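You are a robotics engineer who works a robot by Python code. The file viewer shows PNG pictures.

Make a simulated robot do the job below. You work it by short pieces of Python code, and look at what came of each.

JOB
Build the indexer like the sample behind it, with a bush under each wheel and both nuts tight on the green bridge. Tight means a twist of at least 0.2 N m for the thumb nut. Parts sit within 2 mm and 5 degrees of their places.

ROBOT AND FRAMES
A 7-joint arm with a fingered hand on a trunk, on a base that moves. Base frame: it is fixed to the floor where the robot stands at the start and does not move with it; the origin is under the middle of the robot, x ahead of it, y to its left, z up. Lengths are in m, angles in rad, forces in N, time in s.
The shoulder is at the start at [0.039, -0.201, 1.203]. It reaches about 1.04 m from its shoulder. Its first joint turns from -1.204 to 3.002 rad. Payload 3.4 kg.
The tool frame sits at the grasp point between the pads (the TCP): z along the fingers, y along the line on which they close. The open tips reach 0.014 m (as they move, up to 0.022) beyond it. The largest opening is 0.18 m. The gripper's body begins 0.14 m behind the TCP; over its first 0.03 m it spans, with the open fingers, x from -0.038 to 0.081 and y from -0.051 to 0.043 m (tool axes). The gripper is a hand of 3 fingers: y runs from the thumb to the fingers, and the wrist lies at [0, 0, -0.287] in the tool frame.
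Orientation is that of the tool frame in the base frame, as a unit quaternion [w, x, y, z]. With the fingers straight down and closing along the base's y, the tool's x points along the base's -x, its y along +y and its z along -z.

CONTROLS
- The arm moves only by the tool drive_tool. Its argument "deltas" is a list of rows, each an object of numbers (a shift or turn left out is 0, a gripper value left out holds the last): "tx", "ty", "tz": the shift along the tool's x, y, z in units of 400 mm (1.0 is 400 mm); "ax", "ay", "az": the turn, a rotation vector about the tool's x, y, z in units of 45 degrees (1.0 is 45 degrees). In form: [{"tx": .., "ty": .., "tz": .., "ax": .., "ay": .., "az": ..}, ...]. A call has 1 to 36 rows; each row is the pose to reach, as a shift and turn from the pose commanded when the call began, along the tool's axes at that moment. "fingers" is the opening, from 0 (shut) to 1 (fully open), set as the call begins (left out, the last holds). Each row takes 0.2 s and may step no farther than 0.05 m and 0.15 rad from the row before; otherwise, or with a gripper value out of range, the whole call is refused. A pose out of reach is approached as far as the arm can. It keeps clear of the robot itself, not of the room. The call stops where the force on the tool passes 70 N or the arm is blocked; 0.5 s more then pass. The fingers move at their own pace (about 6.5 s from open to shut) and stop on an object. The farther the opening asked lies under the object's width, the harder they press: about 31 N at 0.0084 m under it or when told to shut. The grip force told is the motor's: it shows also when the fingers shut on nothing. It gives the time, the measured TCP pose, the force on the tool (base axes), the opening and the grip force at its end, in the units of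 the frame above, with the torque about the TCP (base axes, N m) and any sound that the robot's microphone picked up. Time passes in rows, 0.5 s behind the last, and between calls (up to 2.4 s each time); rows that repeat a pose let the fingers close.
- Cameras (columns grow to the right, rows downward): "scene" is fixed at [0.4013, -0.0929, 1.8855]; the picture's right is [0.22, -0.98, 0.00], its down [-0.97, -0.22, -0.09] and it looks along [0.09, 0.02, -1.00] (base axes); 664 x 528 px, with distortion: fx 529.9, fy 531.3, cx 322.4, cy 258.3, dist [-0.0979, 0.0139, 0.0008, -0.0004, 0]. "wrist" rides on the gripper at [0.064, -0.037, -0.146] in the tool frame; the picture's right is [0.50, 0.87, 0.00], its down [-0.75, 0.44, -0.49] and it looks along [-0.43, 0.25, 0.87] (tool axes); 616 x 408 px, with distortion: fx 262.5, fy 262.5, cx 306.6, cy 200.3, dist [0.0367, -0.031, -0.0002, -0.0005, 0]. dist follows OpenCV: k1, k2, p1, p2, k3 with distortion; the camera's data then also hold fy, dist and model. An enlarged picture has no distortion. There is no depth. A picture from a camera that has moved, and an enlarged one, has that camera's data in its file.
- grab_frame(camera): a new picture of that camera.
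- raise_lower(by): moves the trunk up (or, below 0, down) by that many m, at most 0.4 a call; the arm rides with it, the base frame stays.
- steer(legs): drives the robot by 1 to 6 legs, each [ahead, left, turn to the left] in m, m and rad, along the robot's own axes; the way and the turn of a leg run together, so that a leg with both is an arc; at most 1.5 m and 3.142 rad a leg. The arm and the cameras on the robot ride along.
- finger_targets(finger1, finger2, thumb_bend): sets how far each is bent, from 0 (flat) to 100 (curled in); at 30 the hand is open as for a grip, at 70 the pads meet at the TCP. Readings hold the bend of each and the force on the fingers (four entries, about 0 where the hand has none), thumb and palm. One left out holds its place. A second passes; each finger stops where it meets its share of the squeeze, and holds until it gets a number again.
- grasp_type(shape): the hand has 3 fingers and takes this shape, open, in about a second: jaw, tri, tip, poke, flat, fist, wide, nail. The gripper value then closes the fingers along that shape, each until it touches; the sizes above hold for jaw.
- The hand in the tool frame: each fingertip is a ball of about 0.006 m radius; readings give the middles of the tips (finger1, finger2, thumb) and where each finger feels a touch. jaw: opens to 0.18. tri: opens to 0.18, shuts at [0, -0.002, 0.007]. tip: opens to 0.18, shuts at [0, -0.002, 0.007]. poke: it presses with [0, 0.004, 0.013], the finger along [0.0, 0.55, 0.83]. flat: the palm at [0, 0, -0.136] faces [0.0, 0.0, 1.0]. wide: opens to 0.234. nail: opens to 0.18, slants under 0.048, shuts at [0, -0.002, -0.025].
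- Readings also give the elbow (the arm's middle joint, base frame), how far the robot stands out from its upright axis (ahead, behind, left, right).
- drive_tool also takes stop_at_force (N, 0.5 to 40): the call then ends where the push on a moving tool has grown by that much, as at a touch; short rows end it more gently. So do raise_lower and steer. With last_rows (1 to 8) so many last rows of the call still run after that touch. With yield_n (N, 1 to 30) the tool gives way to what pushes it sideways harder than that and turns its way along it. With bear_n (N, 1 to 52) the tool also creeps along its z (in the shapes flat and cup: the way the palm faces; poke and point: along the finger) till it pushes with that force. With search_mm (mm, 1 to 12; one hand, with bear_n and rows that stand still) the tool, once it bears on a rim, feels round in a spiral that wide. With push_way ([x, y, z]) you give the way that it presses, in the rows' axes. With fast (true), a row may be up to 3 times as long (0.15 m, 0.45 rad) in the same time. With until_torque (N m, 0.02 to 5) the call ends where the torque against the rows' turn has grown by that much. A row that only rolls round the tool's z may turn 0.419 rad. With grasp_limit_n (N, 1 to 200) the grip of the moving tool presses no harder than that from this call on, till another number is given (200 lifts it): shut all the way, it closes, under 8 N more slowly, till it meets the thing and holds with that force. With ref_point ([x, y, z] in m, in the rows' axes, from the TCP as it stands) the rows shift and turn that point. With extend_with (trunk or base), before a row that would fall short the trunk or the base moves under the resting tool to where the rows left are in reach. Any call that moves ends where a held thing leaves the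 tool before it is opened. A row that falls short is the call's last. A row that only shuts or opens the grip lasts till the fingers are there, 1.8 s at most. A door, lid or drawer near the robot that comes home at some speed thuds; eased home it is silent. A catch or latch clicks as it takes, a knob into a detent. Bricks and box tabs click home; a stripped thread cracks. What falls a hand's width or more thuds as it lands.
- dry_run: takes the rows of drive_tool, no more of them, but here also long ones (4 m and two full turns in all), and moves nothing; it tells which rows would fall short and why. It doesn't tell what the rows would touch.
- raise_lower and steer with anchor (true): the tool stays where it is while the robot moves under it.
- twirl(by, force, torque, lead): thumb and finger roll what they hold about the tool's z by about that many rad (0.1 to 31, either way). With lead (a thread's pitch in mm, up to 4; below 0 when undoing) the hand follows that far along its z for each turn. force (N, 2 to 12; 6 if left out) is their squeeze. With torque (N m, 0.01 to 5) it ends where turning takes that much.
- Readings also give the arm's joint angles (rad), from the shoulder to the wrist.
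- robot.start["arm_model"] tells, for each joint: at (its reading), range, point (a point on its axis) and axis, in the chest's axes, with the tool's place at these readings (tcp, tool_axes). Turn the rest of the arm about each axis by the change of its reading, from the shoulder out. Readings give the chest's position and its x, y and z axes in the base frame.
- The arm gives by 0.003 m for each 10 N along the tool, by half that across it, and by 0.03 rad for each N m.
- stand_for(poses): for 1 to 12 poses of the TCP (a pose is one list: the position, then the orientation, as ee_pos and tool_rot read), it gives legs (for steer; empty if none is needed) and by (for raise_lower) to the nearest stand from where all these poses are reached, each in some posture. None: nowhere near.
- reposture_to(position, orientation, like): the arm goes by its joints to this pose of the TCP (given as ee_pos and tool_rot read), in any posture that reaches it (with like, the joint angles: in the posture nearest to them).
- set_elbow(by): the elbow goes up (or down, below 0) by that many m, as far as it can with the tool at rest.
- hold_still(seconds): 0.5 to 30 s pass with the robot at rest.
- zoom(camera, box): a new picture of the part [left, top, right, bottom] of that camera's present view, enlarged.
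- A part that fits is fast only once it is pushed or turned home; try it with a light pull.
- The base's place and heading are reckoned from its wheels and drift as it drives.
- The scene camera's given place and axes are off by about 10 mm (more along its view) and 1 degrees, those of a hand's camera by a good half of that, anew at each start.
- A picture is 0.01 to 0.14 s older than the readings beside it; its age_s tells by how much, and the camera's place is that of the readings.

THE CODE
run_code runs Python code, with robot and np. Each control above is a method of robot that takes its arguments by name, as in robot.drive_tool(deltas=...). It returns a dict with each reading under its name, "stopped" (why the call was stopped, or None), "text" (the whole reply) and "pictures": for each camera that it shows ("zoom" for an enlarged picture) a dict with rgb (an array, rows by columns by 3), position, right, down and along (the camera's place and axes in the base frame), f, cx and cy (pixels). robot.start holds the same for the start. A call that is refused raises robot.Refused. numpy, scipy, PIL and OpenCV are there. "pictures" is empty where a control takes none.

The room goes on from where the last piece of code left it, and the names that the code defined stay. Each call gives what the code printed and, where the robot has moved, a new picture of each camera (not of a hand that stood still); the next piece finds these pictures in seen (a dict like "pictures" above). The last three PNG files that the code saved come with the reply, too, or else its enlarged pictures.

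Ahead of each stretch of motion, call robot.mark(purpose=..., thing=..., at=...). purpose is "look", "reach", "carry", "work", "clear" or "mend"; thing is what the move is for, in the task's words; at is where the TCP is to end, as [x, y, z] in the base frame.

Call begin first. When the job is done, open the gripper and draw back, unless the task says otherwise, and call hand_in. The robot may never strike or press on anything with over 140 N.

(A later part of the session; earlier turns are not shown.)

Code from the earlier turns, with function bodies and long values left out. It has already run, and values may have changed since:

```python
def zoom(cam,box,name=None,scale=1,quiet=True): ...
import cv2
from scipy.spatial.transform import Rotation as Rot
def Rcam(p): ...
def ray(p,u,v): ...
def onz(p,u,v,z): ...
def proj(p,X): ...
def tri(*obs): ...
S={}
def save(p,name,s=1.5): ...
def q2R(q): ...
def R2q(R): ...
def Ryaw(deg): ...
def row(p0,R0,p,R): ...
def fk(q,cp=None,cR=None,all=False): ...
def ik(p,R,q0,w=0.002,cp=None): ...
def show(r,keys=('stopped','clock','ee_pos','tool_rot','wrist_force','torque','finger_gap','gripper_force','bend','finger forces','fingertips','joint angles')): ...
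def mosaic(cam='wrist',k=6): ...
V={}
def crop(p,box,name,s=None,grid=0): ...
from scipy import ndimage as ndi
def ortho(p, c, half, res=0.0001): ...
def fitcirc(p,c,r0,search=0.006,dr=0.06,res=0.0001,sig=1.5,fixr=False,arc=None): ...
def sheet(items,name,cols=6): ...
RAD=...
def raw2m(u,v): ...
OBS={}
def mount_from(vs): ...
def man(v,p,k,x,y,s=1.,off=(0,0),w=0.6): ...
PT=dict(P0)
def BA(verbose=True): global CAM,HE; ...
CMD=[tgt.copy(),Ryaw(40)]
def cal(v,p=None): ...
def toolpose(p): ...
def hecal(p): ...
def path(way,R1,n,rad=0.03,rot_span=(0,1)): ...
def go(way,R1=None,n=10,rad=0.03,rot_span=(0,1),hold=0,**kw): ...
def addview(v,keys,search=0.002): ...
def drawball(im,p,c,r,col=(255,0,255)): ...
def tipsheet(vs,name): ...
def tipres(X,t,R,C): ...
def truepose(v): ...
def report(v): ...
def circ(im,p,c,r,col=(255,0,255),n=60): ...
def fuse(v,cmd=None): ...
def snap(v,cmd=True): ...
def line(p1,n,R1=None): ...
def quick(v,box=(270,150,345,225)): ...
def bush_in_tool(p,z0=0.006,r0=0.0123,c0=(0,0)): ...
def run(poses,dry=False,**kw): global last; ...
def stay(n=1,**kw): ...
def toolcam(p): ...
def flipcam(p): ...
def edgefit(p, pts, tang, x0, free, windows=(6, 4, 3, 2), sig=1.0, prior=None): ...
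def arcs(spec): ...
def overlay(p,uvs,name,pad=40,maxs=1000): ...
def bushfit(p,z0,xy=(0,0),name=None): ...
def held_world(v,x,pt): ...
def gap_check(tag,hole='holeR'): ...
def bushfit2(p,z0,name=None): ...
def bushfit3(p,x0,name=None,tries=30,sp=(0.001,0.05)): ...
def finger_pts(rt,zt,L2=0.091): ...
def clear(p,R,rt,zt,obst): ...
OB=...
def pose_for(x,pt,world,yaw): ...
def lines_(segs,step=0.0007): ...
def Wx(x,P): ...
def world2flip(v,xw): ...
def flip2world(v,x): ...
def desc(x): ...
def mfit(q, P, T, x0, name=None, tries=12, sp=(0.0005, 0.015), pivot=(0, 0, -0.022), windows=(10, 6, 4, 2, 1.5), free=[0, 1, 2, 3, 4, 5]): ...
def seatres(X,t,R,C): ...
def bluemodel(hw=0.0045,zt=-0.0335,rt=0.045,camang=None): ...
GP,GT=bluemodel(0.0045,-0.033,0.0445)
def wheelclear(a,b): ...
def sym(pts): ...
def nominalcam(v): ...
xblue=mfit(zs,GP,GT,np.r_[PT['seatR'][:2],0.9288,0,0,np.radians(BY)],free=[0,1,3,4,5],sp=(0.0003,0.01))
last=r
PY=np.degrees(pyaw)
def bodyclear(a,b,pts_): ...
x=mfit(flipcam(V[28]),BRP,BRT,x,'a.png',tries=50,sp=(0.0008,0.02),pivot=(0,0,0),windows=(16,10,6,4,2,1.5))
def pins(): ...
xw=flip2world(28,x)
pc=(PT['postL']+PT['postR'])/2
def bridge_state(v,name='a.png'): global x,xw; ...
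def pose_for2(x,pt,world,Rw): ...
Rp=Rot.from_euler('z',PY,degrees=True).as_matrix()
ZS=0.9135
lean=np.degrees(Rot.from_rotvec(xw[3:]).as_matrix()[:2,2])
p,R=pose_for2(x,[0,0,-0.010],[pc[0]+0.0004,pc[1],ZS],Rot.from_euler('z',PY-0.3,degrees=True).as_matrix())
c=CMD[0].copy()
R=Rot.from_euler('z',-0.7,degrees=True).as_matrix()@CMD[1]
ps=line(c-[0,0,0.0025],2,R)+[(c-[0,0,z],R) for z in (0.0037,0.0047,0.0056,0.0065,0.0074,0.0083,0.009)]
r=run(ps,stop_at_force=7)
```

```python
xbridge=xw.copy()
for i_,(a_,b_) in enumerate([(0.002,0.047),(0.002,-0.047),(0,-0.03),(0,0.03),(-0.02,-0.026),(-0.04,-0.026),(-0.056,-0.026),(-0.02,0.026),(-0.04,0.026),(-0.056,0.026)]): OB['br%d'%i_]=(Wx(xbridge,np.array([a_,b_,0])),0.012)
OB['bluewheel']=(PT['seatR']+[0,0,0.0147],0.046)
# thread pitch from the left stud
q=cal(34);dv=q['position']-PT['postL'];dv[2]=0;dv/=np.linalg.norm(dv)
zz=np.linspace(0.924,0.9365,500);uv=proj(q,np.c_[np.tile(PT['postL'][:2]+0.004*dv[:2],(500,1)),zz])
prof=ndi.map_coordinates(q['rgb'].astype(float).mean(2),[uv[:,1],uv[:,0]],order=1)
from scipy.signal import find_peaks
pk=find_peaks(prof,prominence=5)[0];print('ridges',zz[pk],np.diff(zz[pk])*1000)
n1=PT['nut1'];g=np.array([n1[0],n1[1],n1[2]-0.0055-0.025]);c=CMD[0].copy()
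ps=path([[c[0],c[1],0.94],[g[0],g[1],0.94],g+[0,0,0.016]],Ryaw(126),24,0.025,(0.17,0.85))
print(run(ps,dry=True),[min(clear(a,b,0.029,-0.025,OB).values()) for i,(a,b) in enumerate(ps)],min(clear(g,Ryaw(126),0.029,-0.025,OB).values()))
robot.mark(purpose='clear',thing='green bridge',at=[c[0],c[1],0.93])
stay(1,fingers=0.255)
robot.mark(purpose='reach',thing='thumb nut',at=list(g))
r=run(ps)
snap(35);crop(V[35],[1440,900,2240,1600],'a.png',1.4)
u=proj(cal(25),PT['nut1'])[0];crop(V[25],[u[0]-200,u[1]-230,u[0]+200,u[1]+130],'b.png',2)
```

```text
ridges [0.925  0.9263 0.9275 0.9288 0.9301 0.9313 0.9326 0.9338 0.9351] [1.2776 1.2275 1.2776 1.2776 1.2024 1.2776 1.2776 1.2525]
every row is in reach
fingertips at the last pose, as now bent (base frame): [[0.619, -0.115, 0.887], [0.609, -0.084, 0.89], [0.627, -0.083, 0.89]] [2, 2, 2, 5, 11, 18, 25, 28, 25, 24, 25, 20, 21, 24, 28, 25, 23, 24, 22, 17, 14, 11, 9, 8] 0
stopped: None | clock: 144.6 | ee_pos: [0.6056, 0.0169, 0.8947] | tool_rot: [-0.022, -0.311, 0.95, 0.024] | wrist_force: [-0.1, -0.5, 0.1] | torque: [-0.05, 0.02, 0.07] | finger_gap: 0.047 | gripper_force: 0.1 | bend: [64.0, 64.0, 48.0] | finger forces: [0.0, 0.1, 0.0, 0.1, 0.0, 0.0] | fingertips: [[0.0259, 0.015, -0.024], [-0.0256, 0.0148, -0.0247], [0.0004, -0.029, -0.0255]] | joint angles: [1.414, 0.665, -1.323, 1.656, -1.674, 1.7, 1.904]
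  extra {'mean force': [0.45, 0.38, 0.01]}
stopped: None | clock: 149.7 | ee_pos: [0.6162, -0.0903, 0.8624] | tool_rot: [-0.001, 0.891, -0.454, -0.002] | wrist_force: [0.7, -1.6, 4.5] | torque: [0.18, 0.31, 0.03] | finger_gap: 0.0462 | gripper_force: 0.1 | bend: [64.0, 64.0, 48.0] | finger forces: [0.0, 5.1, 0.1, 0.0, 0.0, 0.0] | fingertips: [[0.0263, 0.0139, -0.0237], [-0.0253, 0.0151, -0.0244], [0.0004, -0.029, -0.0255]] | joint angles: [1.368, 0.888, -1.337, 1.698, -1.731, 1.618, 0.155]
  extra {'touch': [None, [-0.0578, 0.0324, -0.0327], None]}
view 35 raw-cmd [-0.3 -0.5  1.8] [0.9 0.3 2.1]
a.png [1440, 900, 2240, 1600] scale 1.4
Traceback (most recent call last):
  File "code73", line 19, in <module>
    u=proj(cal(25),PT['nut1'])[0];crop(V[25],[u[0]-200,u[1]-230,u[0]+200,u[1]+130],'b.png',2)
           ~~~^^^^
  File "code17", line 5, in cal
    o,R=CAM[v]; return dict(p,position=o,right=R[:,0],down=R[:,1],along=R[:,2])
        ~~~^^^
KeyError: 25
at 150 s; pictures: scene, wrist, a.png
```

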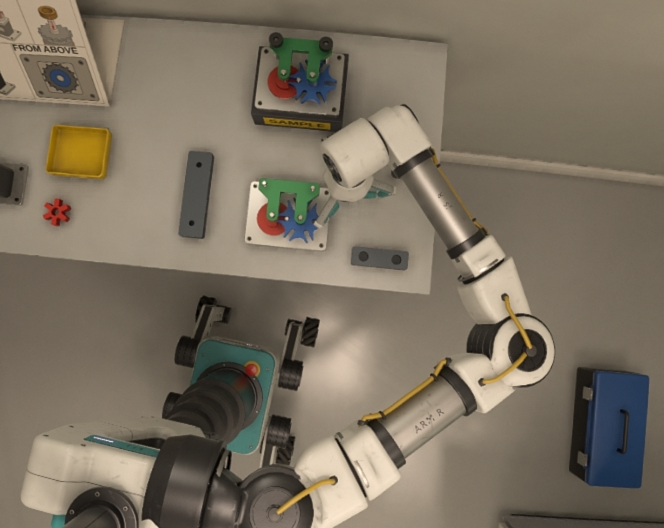

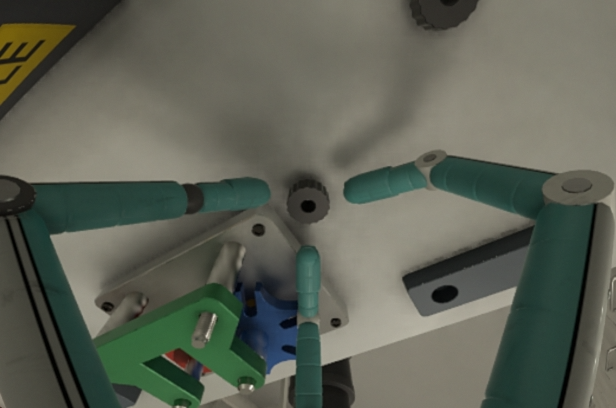

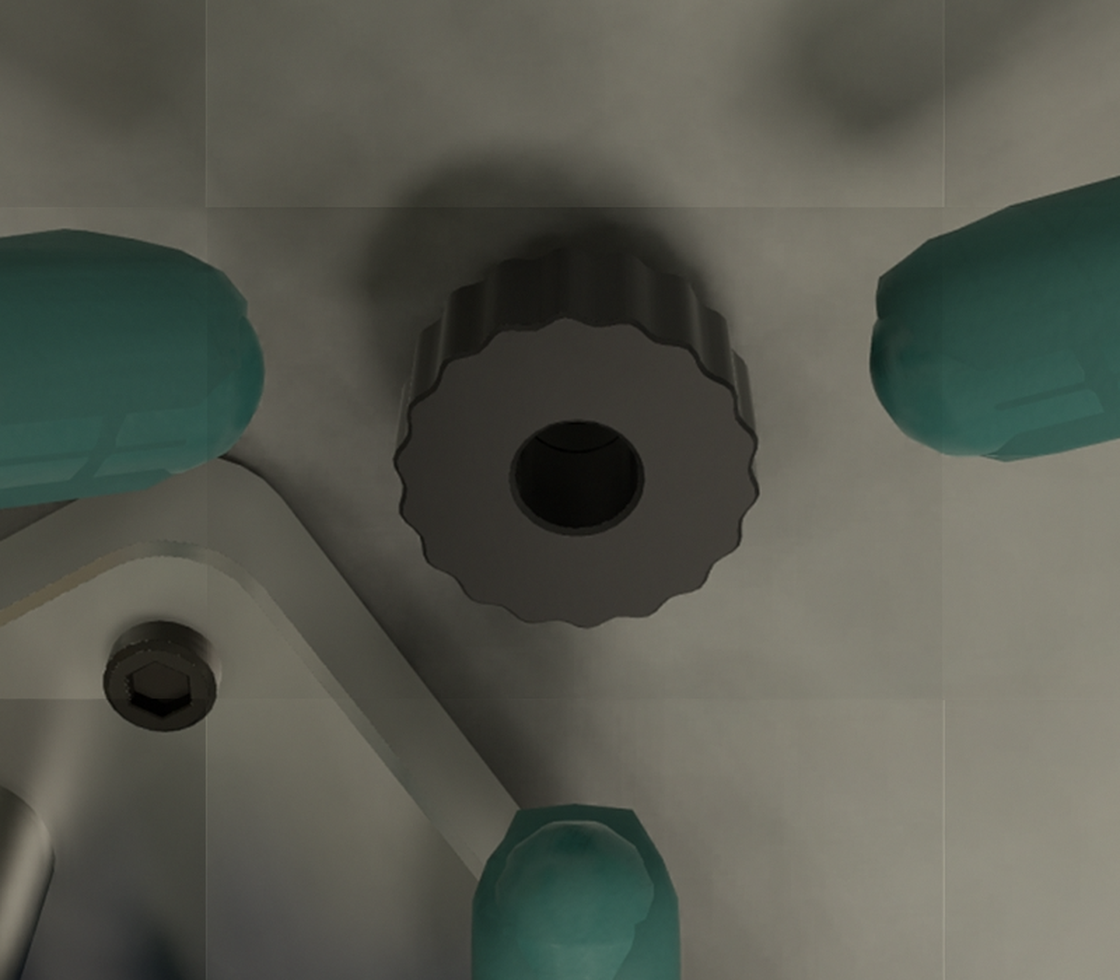

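```python
p=toolcam(seen['wrist']);nn=np.array([0.5,-0.866,0]);dd=np.array([0.866,0.5,0])
for nm,uv in (('dist',(430,158)),('kn',(578,187)),('dist closed',(405,167)),('kn closed',(538,189))):
    o,d=ray(p,*uv);X=o+d*(0.0075-o@nn)/(d@nn);print(nm,X@dd,X[2])
_fp=finger_pts
def finger_pts(rt,zt,L2=0.091):
    A=_fp(rt,zt,L2);Kk=np.array([np.linalg.norm(A[2,29,:2]),A[2,29,2]]);T=np.array([rt,zt]);D=T+[0.035,-0.016]
    rz=np.vstack([np.linspace(T,D,15),np.linspace(D,Kk,15)])
    for j,a in enumerate(np.radians([30,150])): A[j,:30]=[[r*np.cos(a),r*np.sin(a),z] for r,z in rz]
    return A
OB['scrBR']=(PT['scrBR'],0.004)
for i_,t in enumerate(np.linspace(0,1,12)): OB['edge%d'%i_]=(PT['scrBR']*(1-t)+PT['scrFR']*t-[0,0,0.0025],0.009)
print('now',min(clear(np.array(last['ee_pos']),CMD[1],0.029,-0.025,OB).items(),key=lambda a:a[1]))
for yaw in range(126,176,6): print(yaw,[min(clear(g,Ryaw(yaw),rt,-0.025,OB).items(),key=lambda a:a[1]) for rt in(0.029,0.023,0.016)])
addview(35,['scrBR','scrFR','postR','nut1'],0.002);BA(False);report(35)
_=mfit(cal(35),GP,GT,xblue,'a.png',free=[0,1,5],sp=(0.0004,0.01))
nominalcam(25);u=proj(cal(25),PT['nut1'])[0];crop(V[25],[u[0]-200,u[1]-230,u[0]+200,u[1]+130],'b.png',2)
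```

```text
dist 0.0646100659035159 -0.0389779518727036
kn 0.08355484996580707 -0.08614761957144013
dist closed 0.05444315358754034 -0.03631415715575036
kn closed 0.07737640606908247 -0.0811068962474636
now ('bluewheel', -2)
126 [('bluewheel', -9), ('bluewheel', -7), ('bluewheel', -4)]
132 [('bluewheel', -4), ('bluewheel', -2), ('bluewheel', 1)]
138 [('bluewheel', 3), ('bluewheel', 5), ('bluewheel', 6)]
144 [('edge0', 6), ('edge0', 6), ('edge0', 6)]
150 [('edge0', 3), ('edge0', 3), ('edge0', 4)]
156 [('edge0', -1), ('edge0', 0), ('edge0', 2)]
162 [('edge0', -4), ('edge0', -3), ('edge0', -1)]
168 [('edge0', -7), ('edge0', -5), ('edge0', -2)]
174 [('edge0', -9), ('edge0', -8), ('br1', -5)]
scrBR [ 0.41 -0.63  0.  ] 8.24
scrFR [ 1.57 -0.73  0.  ] 8.29
postR [ 0.83 -1.42  0.  ] 5.94
nut1 [ 0.1  -0.21  0.  ] 9.41
handeye [ 0.0047 -0.0011 -0.001   0.0052  0.0018  0.0099] sd [0.0002 0.0002 0.0005 0.0008 0.0008 0.001 ] rms 0.33995293496560974
outliers []
true [ 0.6156 -0.0907  0.8624] cmd [ 0.6153 -0.0906  0.8603] diff mm [ 0.31 -0.03  2.11] rot deg [ 0.17  0.17 -0.05]
pos [545.25 -18.93 928.8 ] lean(x,y)deg [ 0.26 -0.24] yaw -23.20 90 / 432 0.33
b.png [2212, 1674, 2612, 2034] scale 2
at 150 s; pictures: a.png, b.png
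```

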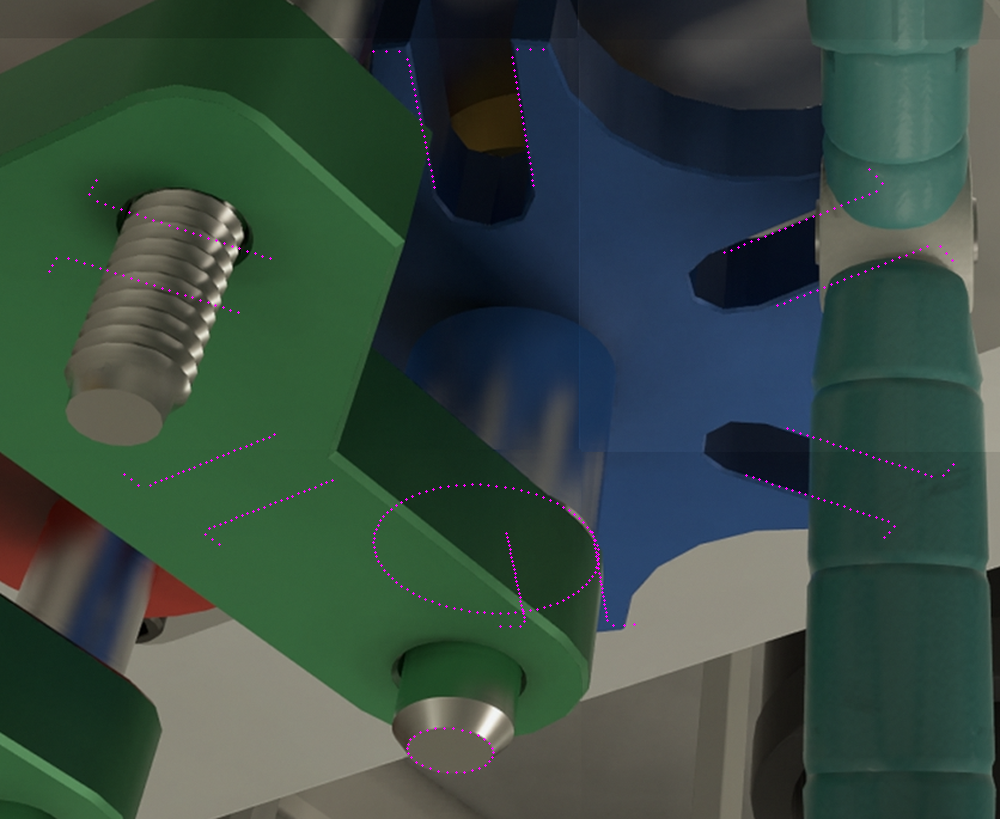

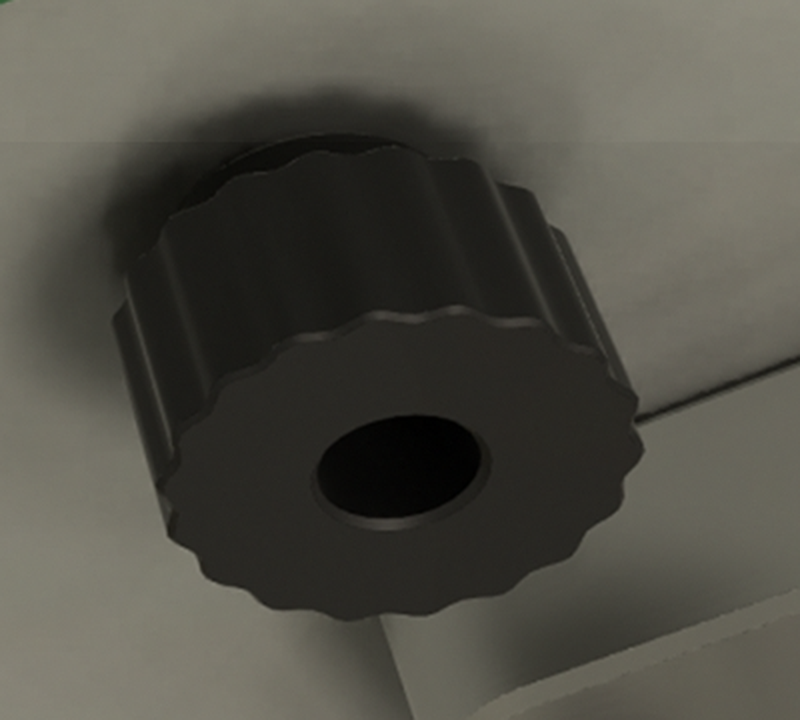

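```python
n1=PT['nut1'];g=np.array([n1[0],n1[1],n1[2]-0.0053-0.025]);c=CMD[0].copy()
ps=[(c+[0,0,0.003],Ryaw(126)),(c+[0,0,0.005],Ryaw(127)),(c+[0,0,0.0055],Ryaw(131)),(c+[0,0,0.0045],Ryaw(136)),(c+[0,0,0.002],Ryaw(141))]+[(np.r_[g[:2],z],Ryaw(143)) for z in np.linspace(c[2]-0.002,g[2],6)]
print([min(clear(a,b,0.026,-0.025,OB).values()) for a,b in ps])
robot.mark(purpose='reach',thing='thumb nut',at=list(g))
r=run(ps,fingers=0.19,stop_at_force=4)
snap(36)
def nutmodel(ca=210):
    P=[];T=[]
    for r0,z,a0,a1 in((0.01255,-0.0003,0,360),(0.01255,-0.0117,ca-55,ca+55)):
        t=np.radians(np.arange(a0,a1,2.5));rr=r0+0.00042*np.cos(18*t);dr=-0.00042*18*np.sin(18*t)
        P.append(np.stack([rr*np.cos(t),rr*np.sin(t),z+0*t],1));tt=np.stack([dr*np.cos(t)-rr*np.sin(t),dr*np.sin(t)+rr*np.cos(t),0*t],1);T.append(tt/np.linalg.norm(tt,axis=1)[:,None])
    P2,T2=arcs([(0.00475,0,0,360),(0.00425,-0.0005,0,360),(0.00425,-0.0116,ca+150,ca+210)])
    return np.vstack(P+[P2]),np.vstack(T+[T2])
NP,NT=nutmodel()
def nutfit(p,z0,name=None,lean=(0,0)):
    q=flipcam(p);f=fitcirc(q,[0,0,z0-0.0005],0.00425,0.004,fixr=True);best=None
    q=dict(q,rgb=cv2.convertScaleAbs(q['rgb'],alpha=2.5));rs=np.random.RandomState(0)
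    for yaw in np.arange(-10,10,2.5):
      for t in range(5):
        xi=np.r_[f['X'][:2],z0,np.radians([-lean[1],lean[0],yaw])]+(t>0)*np.r_[0,0,0,rs.randn(2)*0.04,0]
        try: x,i=edgefit(q,NP,NT,xi,[0,1,2,3,4,5],windows=(6,4,3,2,1.5))
        except Exception: continue
        if best is None or i['n']>best[1]['n']: best=(x,i)
    x,i=best
    if name: overlay(q,[i['uv']],name)
    print('nut',desc(x),i['n'],'/',len(NP),round(i['med'],2));return x
x=nutfit(V[36],0.0303,'a.png')
```

```text
[0, 2, 4, 7, 10, 9, 8, 7, 6, 6, 6]
stopped: None | clock: 152.4 | ee_pos: [0.6156, -0.0914, 0.8444] | tool_rot: [0.001, 0.947, -0.32, -0.003] | wrist_force: [1.4, -0.5, 1.4] | torque: [0.01, -0.02, 0.0] | finger_gap: 0.0343 | gripper_force: 0.0 | bend: [68.0, 68.0, 48.0] | finger forces: [0.0, 0.0, 0.0, 0.0, 0.0, 0.1] | fingertips: [[0.0201, 0.0103, -0.0258], [-0.0198, 0.0115, -0.0253], [0.0002, -0.0238, -0.0254]] | joint angles: [1.367, 0.888, -1.379, 1.691, -1.742, 1.578, -0.134]
view 36 raw-cmd [-0.1 -0.8 -0.8] [ 0.4 -0.7 -0.3]
nut pos [ 0.77  0.15 30.35] lean(x,y)deg [-0.01  0.28] yaw -5.02 171 / 274 0.47
at 152 s; pictures: scene, wrist, a.png
```

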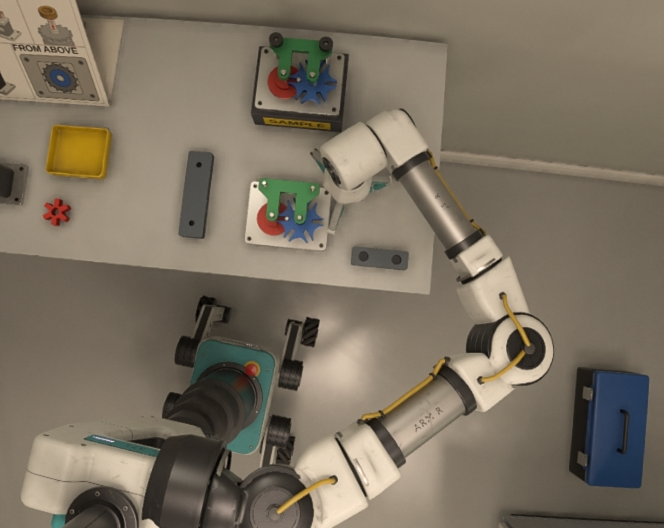

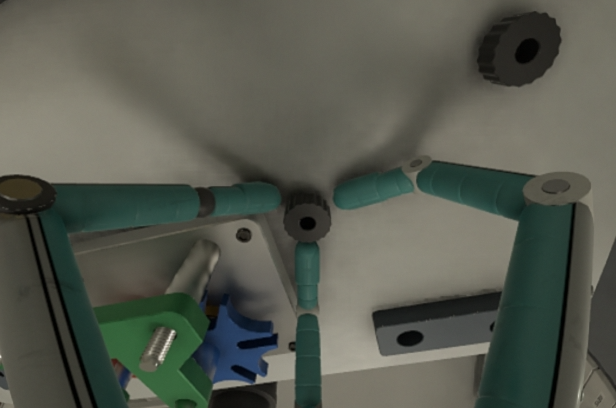

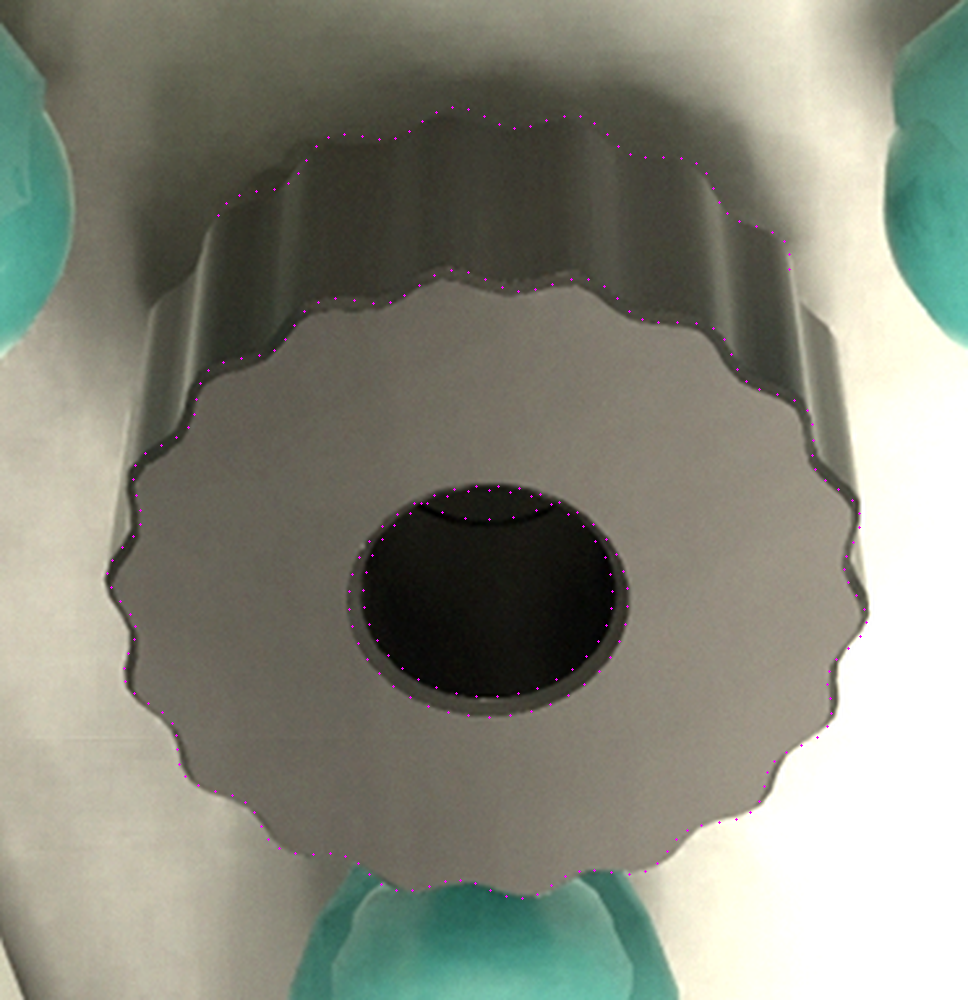

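```python
r=stay(3,fingers=0.0,grasp_limit_n=9)
assert 0.019<r['finger_gap']<0.027
quick('q',(263,188,351,246));x=nutfit(V['q'],0.0305)
s=PT['postR'];p=np.array([s[0],s[1],s[2]+0.006+0.016-x[2]]);c=CMD[0].copy()
ps=path([[c[0],c[1],p[2]+0.008],[p[0],p[1],p[2]+0.008],p],Ryaw(190),18,0.03,(0.35,0.95))
print(run(ps,dry=True),[min(clear(a,b,0.017,-0.025,OB).values()) for a,b in ps])
robot.mark(purpose='carry',thing='thumb nut',at=list(p-[0,0,0.008]))
r=run(ps)
snap(37);x=nutfit(V[37],0.0305,'a.png')
PT['bluetop2']=xblue[:3].copy();RAD['bluetop2']=0.0035
items=addview(37,['scrFR','scrBR','postL','redtop2','bluetop2','scrFL'],0.003);sheet(items,'b.png',8)
```

```text
stopped: None | clock: 153.7 | ee_pos: [0.6143, -0.0906, 0.8434] | tool_rot: [0.001, 0.947, -0.32, -0.003] | wrist_force: [0.8, 0.7, 1.0] | torque: [-0.03, 0.02, 0.03] | finger_gap: 0.0231 | gripper_force: 9.5 | bend: [71.0, 71.0, 48.0] | finger forces: [7.3, 7.2, 0.0, 0.1, 7.0, 0.0] | fingertips: [[0.0146, 0.0076, -0.0255], [-0.0151, 0.0087, -0.0264], [0.0, -0.0172, -0.0259]] | joint angles: [1.365, 0.887, -1.379, 1.689, -1.742, 1.578, -0.136]
  extra {'mean force': [0.28, 0.14, 0.26], 'touch': [[0.0112, 0.0073, -0.026], [-0.0125, 0.0075, -0.0263], [0.0, -0.0129, -0.026]]}
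nut pos [ 0.92  0.55 32.49] lean(x,y)deg [0.21 1.38] yaw -4.97 156 / 274 0.47
every row is in reach
fingertips at the last pose, as now bent (base frame): [[0.619, -0.037, 0.952], [0.59, -0.043, 0.952], [0.601, -0.016, 0.952]] [7, 7, 9, 13, 19, 22, 23, 26, 28, 29, 24, 18, 14, 14, 14, 15, 12, 11]
stopped: None | clock: 157.9 | ee_pos: [0.6028, -0.0315, 0.9269] | tool_rot: [0.001, 0.996, 0.087, -0.001] | wrist_force: [0.6, 0.1, -0.4] | torque: [0.01, -0.01, -0.03] | finger_gap: 0.023 | gripper_force: 6.7 | bend: [71.0, 71.0, 48.0] | finger forces: [5.4, 5.3, 0.0, 0.0, 4.8, 0.0] | fingertips: [[0.0148, 0.0078, -0.0262], [-0.0151, 0.0087, -0.0264], [-0.0003, -0.0171, -0.0254]] | joint angles: [1.487, 0.777, -1.339, 1.74, -1.658, 1.721, -0.805]
  extra {'touch': [[0.0107, 0.0057, -0.0252], [-0.0106, 0.0072, -0.026], [-0.0001, -0.0129, -0.0259]]}
view 37 raw-cmd [ 1.1 -1.7  0.6] [-0.5 -0.5  0.7]
nut pos [ 0.98  0.24 31.13] lean(x,y)deg [-1.74 -0.23] yaw -2.76 177 / 274 0.44
scrFR [-1.11 -0.28  0.  ] 7.56
scrBR [-0.56 -0.18  0.  ] 8.27
postL [-0.76  0.13  0.  ] 5.94
redtop2 [ 2.96 -1.83  0.  ] 6.51
bluetop2 [-0.67 -0.12  0.  ] 6.99
scrFL [ 1.4  -0.37  0.  ] 8.28
at 158 s; pictures: scene, wrist, a.png, b.png
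```

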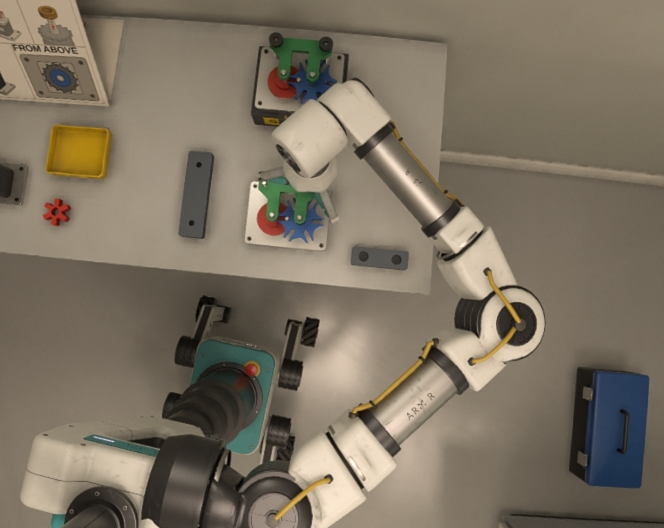

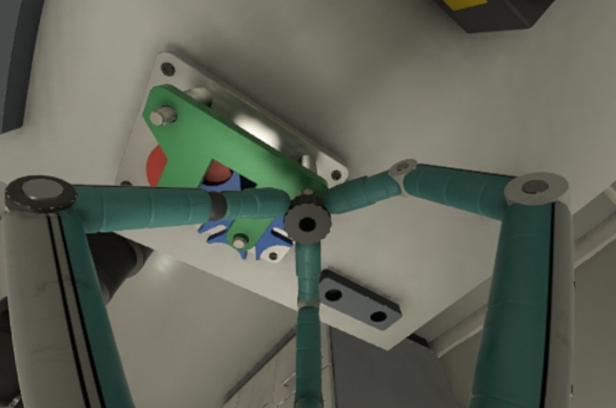

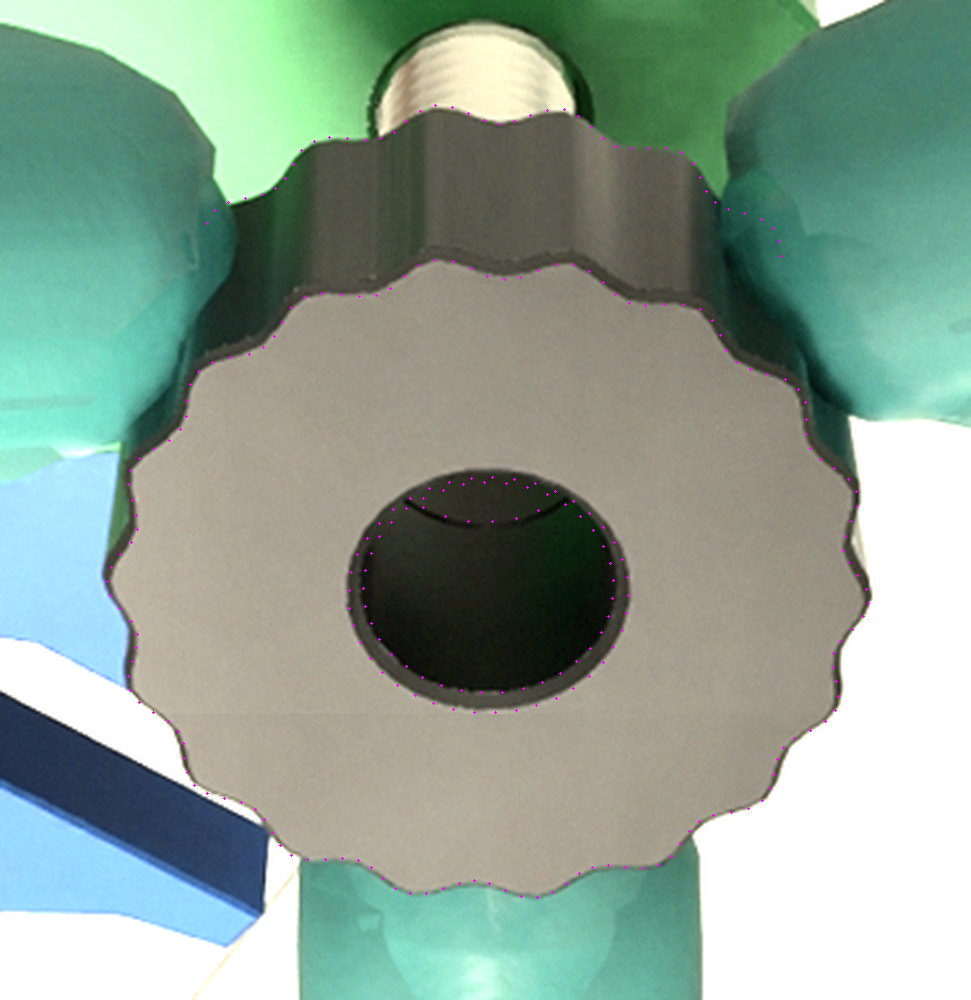

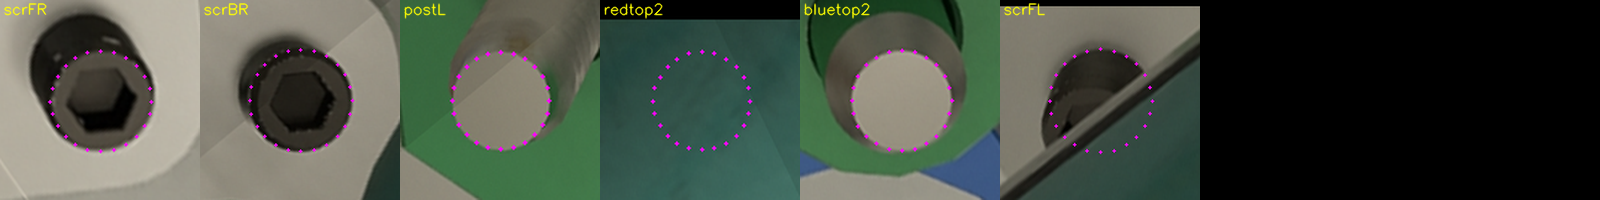

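```python
for k in('redtop2','bluetop2','scrFL'):OBS.pop((37,k))
PT['scrBL']=PT['scrBR']+PT['scrFL']-PT['scrFR'];RAD['scrBL']=0.0041
items=[]
for v in(37,21,22,23): items+=addview(v,['scrBL'],0.0015)
f=fitcirc(cal('S',S['plate']),PT['scrBL'],0.0041,0.001,sig=2.5);f['p']=S['plate'];OBS[('S','scrBL')]=f;sheet(items+[('S',f['vis'])],'b.png')
BA(False);report(37)
xw=flip2world(37,x);print(desc(xw));print('bottom - stud',(Wx(xw,np.array([0,0,-0.016]))-PT['postR'])*1000)
P,T=arcs([(0.004,-0.0127,0,360),(0.003,0,0,360)]);P2,T2=arcs([(0.00425,-0.016,0,360)])
overlay(V[37],[proj(cal(37),P+PT['postR']),proj(cal(37),Wx(xw,P2))],'a.png',pad=90)
```

```text
scrBL [-0.51  0.34  0.  ] 8.38
scrBL [-0.53  0.11  0.  ] 8.37
scrBL [-0.63 -0.63  0.  ] 8.35
scrBL [-0.98  0.16  0.  ] 8.33
handeye [ 0.0047 -0.0011 -0.0011  0.005   0.0019  0.01  ] sd [0.0002 0.0002 0.0005 0.0007 0.0008 0.001 ] rms 0.34541476325224474
outliers []
true [ 0.6037 -0.0316  0.9259] cmd [ 0.6033 -0.031   0.9262] diff mm [ 0.38 -0.65 -0.31] rot deg [-0.11  0.05  0.03]
pos [602.78 -31.99 957.03] lean(x,y)deg [1.72 0.64] yaw -172.73
bottom - stud [-0.9098 -1.1229  4.1846]
at 158 s; pictures: b.png, a.png
```

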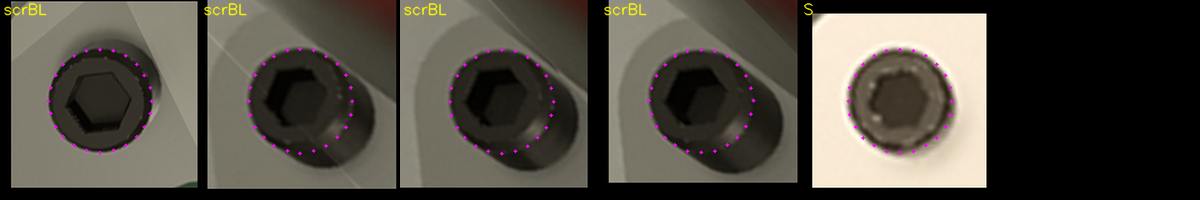

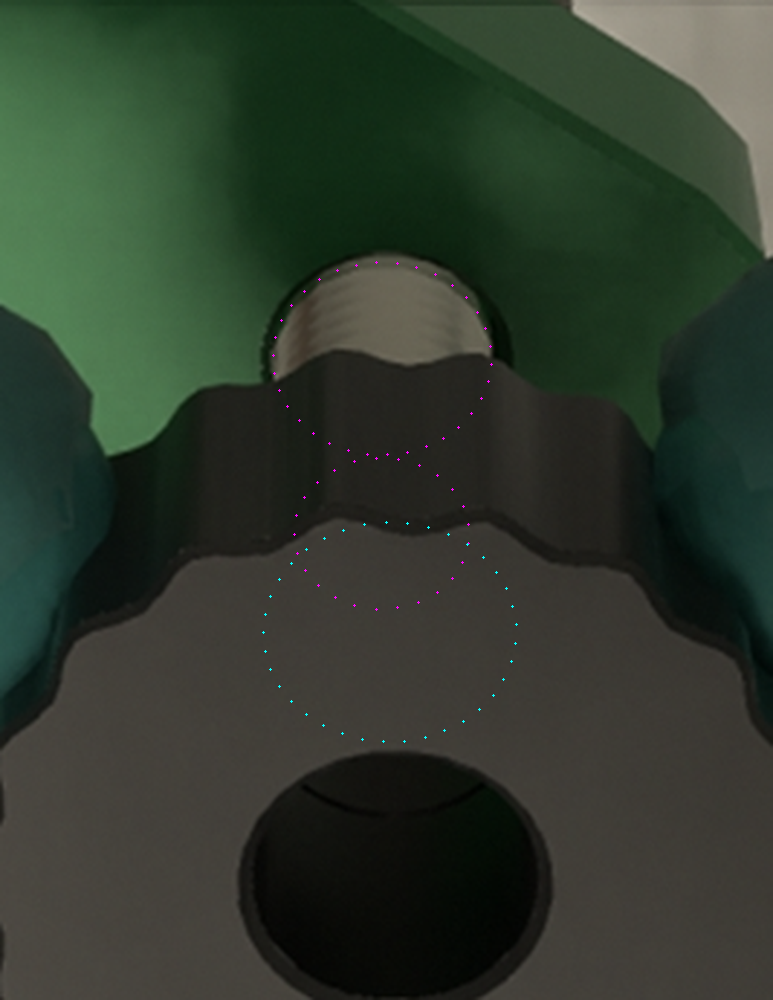

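```python
addview(36,['scrBR','postR','nut1','nut2'],0.002);OBS[(36,'nut2')]['w']=0.4;BA(False)
print('view36 nut expected',world2flip(36,np.r_[PT['nut1'],0,0,0])[:3]*1000,' fitted [0.77 0.15 30.35]')
r=run(line(CMD[0]+[0.0007,0.0009,-0.003],3),stop_at_force=3)
def nut_state(v,stud,marks,z0=0.031,name='a.png'):
    global x,xw
    snap(v,False);x=nutfit(V[v],z0,name)
    sheet(addview(v,marks,0.003),'b.png');BA(False);report(v)
    xw=flip2world(v,x);print(desc(xw));e=(Wx(xw,np.array([0,0,-0.016]))-PT[stud]);print('bottom - stud',e*1000,'hand - stud',(truepose(v)[0]-PT[stud])*1000);return e
e=nut_state(38,'postR',['scrBR','postL','scrBL'])
```

```text
scrBR [-0.17 -0.08  0.  ] 8.34
postR [-0.46 -0.02  0.  ] 5.94
nut1 [ 0.19 -0.21  0.  ] 8.73
nut2 [ 0.23 -0.27  0.  ] 8.73
handeye [ 0.0047 -0.0012 -0.001   0.0047  0.0016  0.01  ] sd [0.0002 0.0002 0.0005 0.0006 0.0007 0.001 ] rms 0.35756380643177005
outliers []
view36 nut expected [ 0.1961 -0.1557 30.7563]  fitted [0.77 0.15 30.35]
stopped: None | clock: 158.8 | ee_pos: [0.6046, -0.0321, 0.9241] | tool_rot: [0.001, 0.996, 0.087, -0.001] | wrist_force: [0.3, -0.1, -0.4] | torque: [0.01, 0.03, -0.01] | finger_gap: 0.0226 | gripper_force: 5.9 | bend: [71.0, 71.0, 48.0] | finger forces: [5.3, 5.1, 0.1, 0.0, 4.6, 0.0] | fingertips: [[0.0148, 0.0078, -0.0262], [-0.0151, 0.0087, -0.0264], [-0.0003, -0.0171, -0.0254]] | joint angles: [1.484, 0.777, -1.339, 1.737, -1.662, 1.717, -0.806]
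  extra {'touch': [[0.0111, 0.0072, -0.025], [-0.0111, 0.0066, -0.0258], [-0.0001, -0.0127, -0.0263]]}
view 38 raw-cmd [ 1.8 -3.9  0.4] [ 0.6 -2.   0.9]
nut pos [ 1.09  0.27 31.11] lean(x,y)deg [-0.87 -0.05] yaw -2.72 180 / 274 0.5
scrBR [ 0.5  -1.09  0.  ] 8.3
postL [ 0.4  -0.76  0.  ] 5.94
scrBL [ 0.52 -0.72  0.  ] 8.36
handeye [ 0.0048 -0.0013 -0.0011  0.0047  0.0015  0.0099] sd [0.0002 0.0002 0.0005 0.0006 0.0007 0.001 ] rms 0.3557544502977131
outliers []
true [ 0.6047 -0.0323  0.9235] cmd [ 0.604  -0.0301  0.9232] diff mm [ 0.73 -2.22  0.31] rot deg [-0.09  0.16 -0.03]
pos [603.8  -32.71 954.64] lean(x,y)deg [1.01 0.29] yaw -172.75
bottom - stud [ 0.2099 -1.6487  1.7091] hand - stud [  1.4289  -1.1635 -13.4087]
at 159 s; pictures: scene, wrist, a.png, b.png
```

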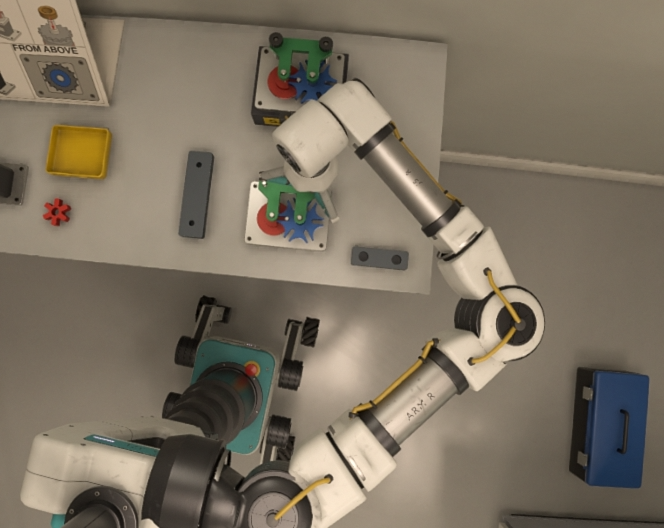

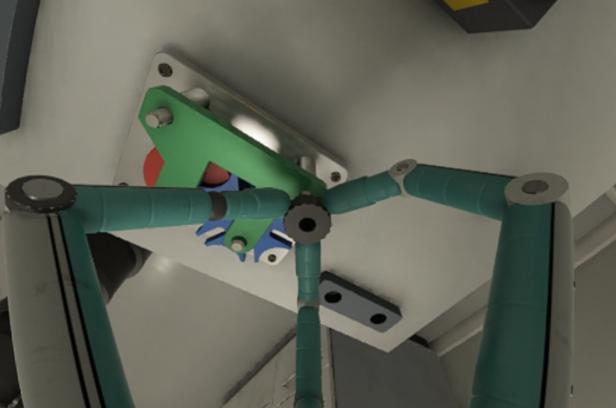

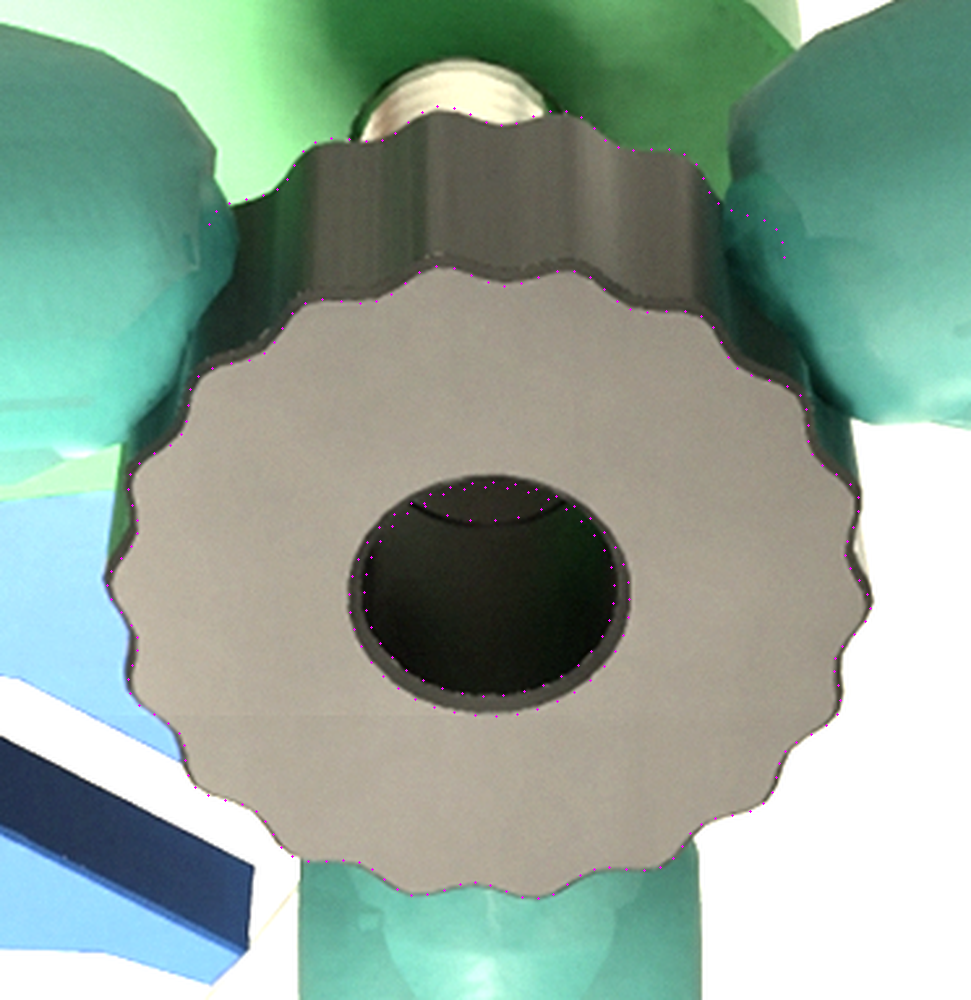

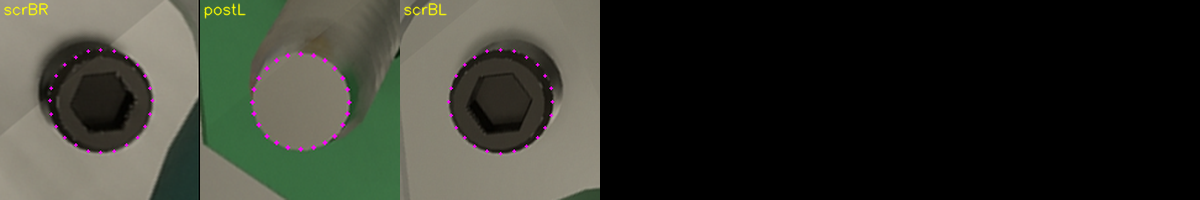

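```python
r=run(line(CMD[0]+[-0.0007,0.0008,-0.001],2))
e=nut_state(39,'postR',['scrBR','postL','scrBL'])
```

```text
stopped: None | clock: 159.5 | ee_pos: [0.6033, -0.0299, 0.9225] | tool_rot: [0.002, 0.996, 0.087, -0.001] | wrist_force: [-0.6, 0.0, -0.5] | torque: [0.02, -0.02, -0.02] | finger_gap: 0.0226 | gripper_force: 6.9 | bend: [71.0, 71.0, 48.0] | finger forces: [5.2, 5.1, 0.0, 0.0, 4.6, 0.0] | fingertips: [[0.0148, 0.0078, -0.0262], [-0.0151, 0.0087, -0.0264], [-0.0003, -0.0171, -0.0254]] | joint angles: [1.48, 0.775, -1.34, 1.74, -1.663, 1.716, -0.803]
  extra {'touch': [[0.0107, 0.0055, -0.0249], [-0.0106, 0.0068, -0.0261], [0.0002, -0.0131, -0.0261]]}
view 39 raw-cmd [ 0.4 -2.7 -0.5] [-0.  -0.6  0.3]
nut pos [ 0.7  -0.06 31.54] lean(x,y)deg [-1.66 -0.54] yaw -4.25 181 / 274 0.48
scrBR [-0.43 -0.15  0.  ] 8.27
postL [-0.22 -0.02  0.  ] 5.94
scrBL [-0.18 -0.13  0.  ] 8.35
handeye [ 0.0048 -0.0013 -0.0011  0.0047  0.0015  0.0099] sd [0.0002 0.0002 0.0005 0.0006 0.0007 0.001 ] rms 0.35459574490158347
outliers []
true [ 0.6038 -0.0309  0.922 ] cmd [ 0.6033 -0.0293  0.9222] diff mm [ 0.45 -1.6  -0.19] rot deg [-0.13  0.12 -0.02]
pos [603.12 -30.88 953.57] lean(x,y)deg [1.66 0.95] yaw -174.27
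bottom - stud [-0.614   0.022   0.6127] hand - stud [  0.4852   0.2784 -14.9393]
at 159 s; pictures: scene, wrist, a.png, b.png
```

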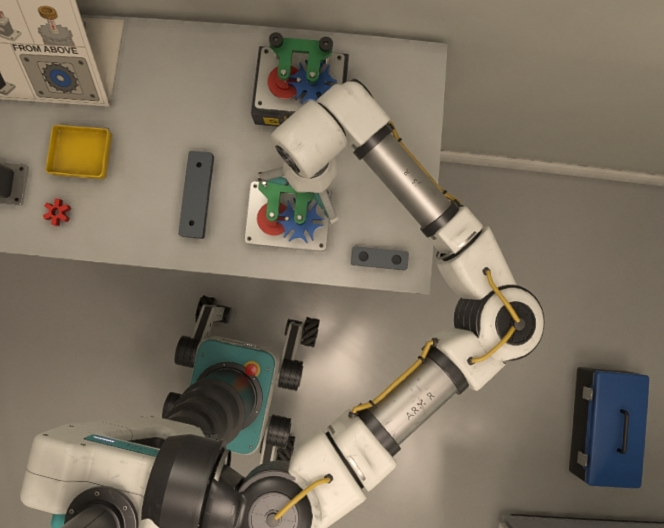

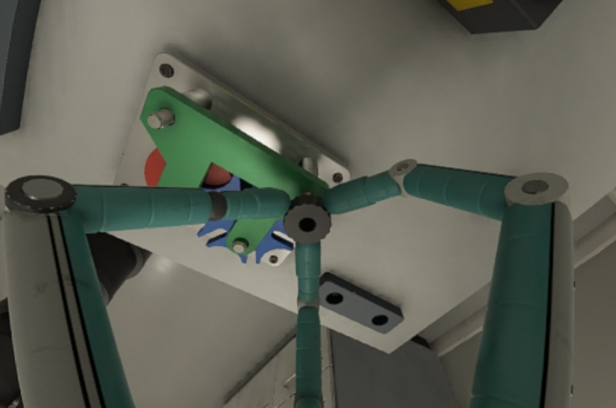

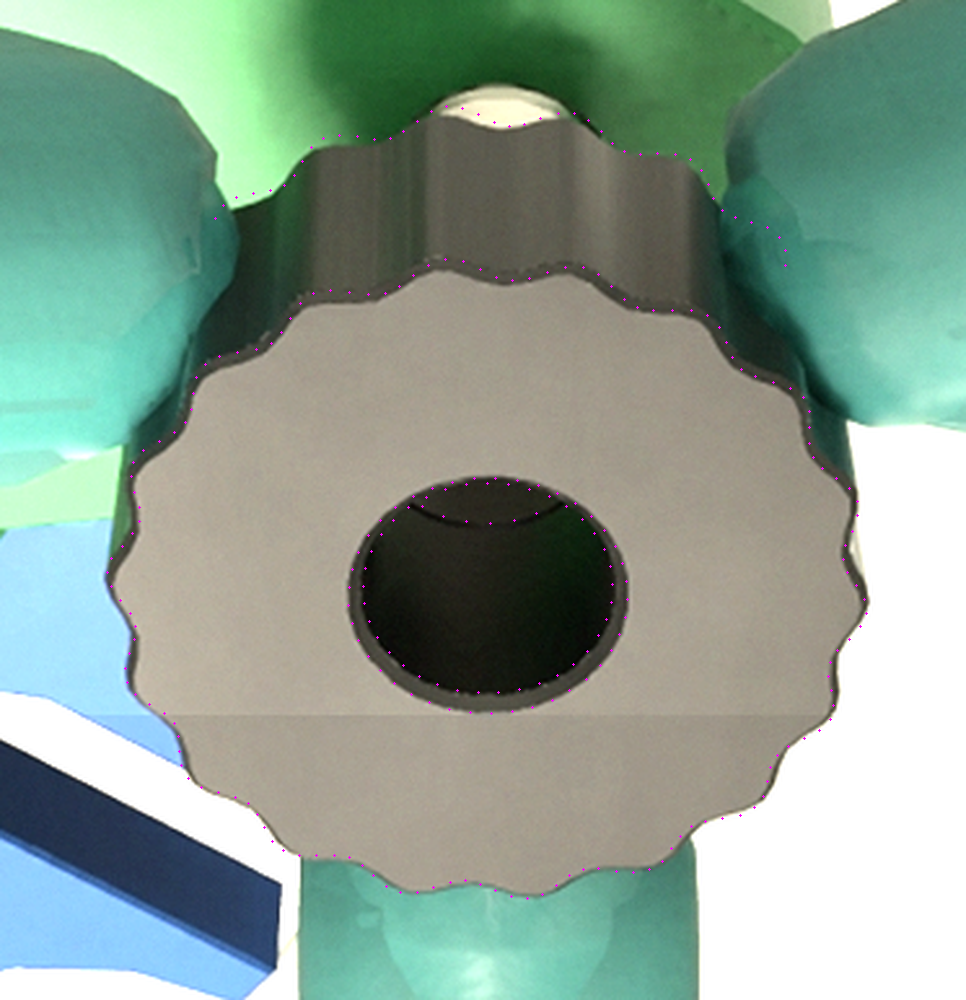

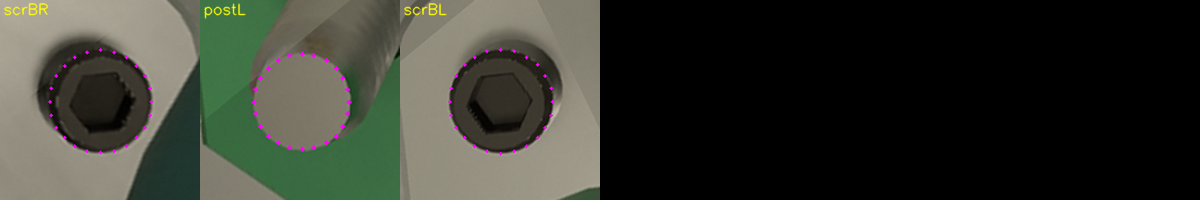

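```python
c=CMD[0].copy()
r=run([(c-[0,0,0.0007*i],CMD[1]) for i in range(1,15)],stop_at_force=2.5)
e=nut_state(40,'postR',['scrBR','postL','scrBL'])
```

```text
stopped: stopped in row 10: the force on the tool changed by as much as was asked; the commanded pose now lies on the row's line, as far along as the tool got | clock: 162.0 | ee_pos: [0.6027, -0.0306, 0.9169] | tool_rot: [0.001, 0.996, 0.087, -0.001] | wrist_force: [1.1, -0.9, -0.2] | torque: [0.03, -0.01, 0.01] | finger_gap: 0.022 | gripper_force: 7.9 | bend: [71.0, 71.0, 48.0] | finger forces: [7.0, 6.1, 0.0, 0.0, 5.5, 0.1] | fingertips: [[0.0148, 0.0078, -0.0262], [-0.0151, 0.0087, -0.0264], [0.0001, -0.0162, -0.026]] | joint angles: [1.473, 0.775, -1.344, 1.74, -1.669, 1.707, -0.803]
  extra {'touch': [[0.0104, 0.007, -0.0253], [-0.0106, 0.0072, -0.0254], [-0.0003, -0.0121, -0.0263]]}
view 40 raw-cmd [ 0.6 -2.3 -1.2] [-0.6 -1.3  0. ]
nut pos [ 1.52  0.52 31.4 ] lean(x,y)deg [ 0.86 -0.15] yaw -3.99 183 / 274 0.5
scrBR [0.75 0.42 0.  ] 8.06
postL [-0.02 -0.85  0.  ] 5.94
scrBL [-0.04 -0.94  0.  ] 8.33
handeye [ 0.0048 -0.0012 -0.0011  0.005   0.0014  0.01  ] sd [0.0002 0.0002 0.0005 0.0006 0.0007 0.001 ] rms 0.3814251086101595
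outliers []
true [ 0.6033 -0.0308  0.9176] cmd [ 0.6033 -0.0293  0.9169] diff mm [ 0.01 -1.48  0.65] rot deg [-0.14  0.31 -0.34]
pos [602.08 -31.46 948.96] lean(x,y)deg [-0.56  0.14] yaw -174.33
bottom - stud [-1.0169 -0.3235 -4.0064] hand - stud [  0.0654   0.4055 -19.4141]
at 162 s; pictures: scene, wrist, a.png, b.png
```

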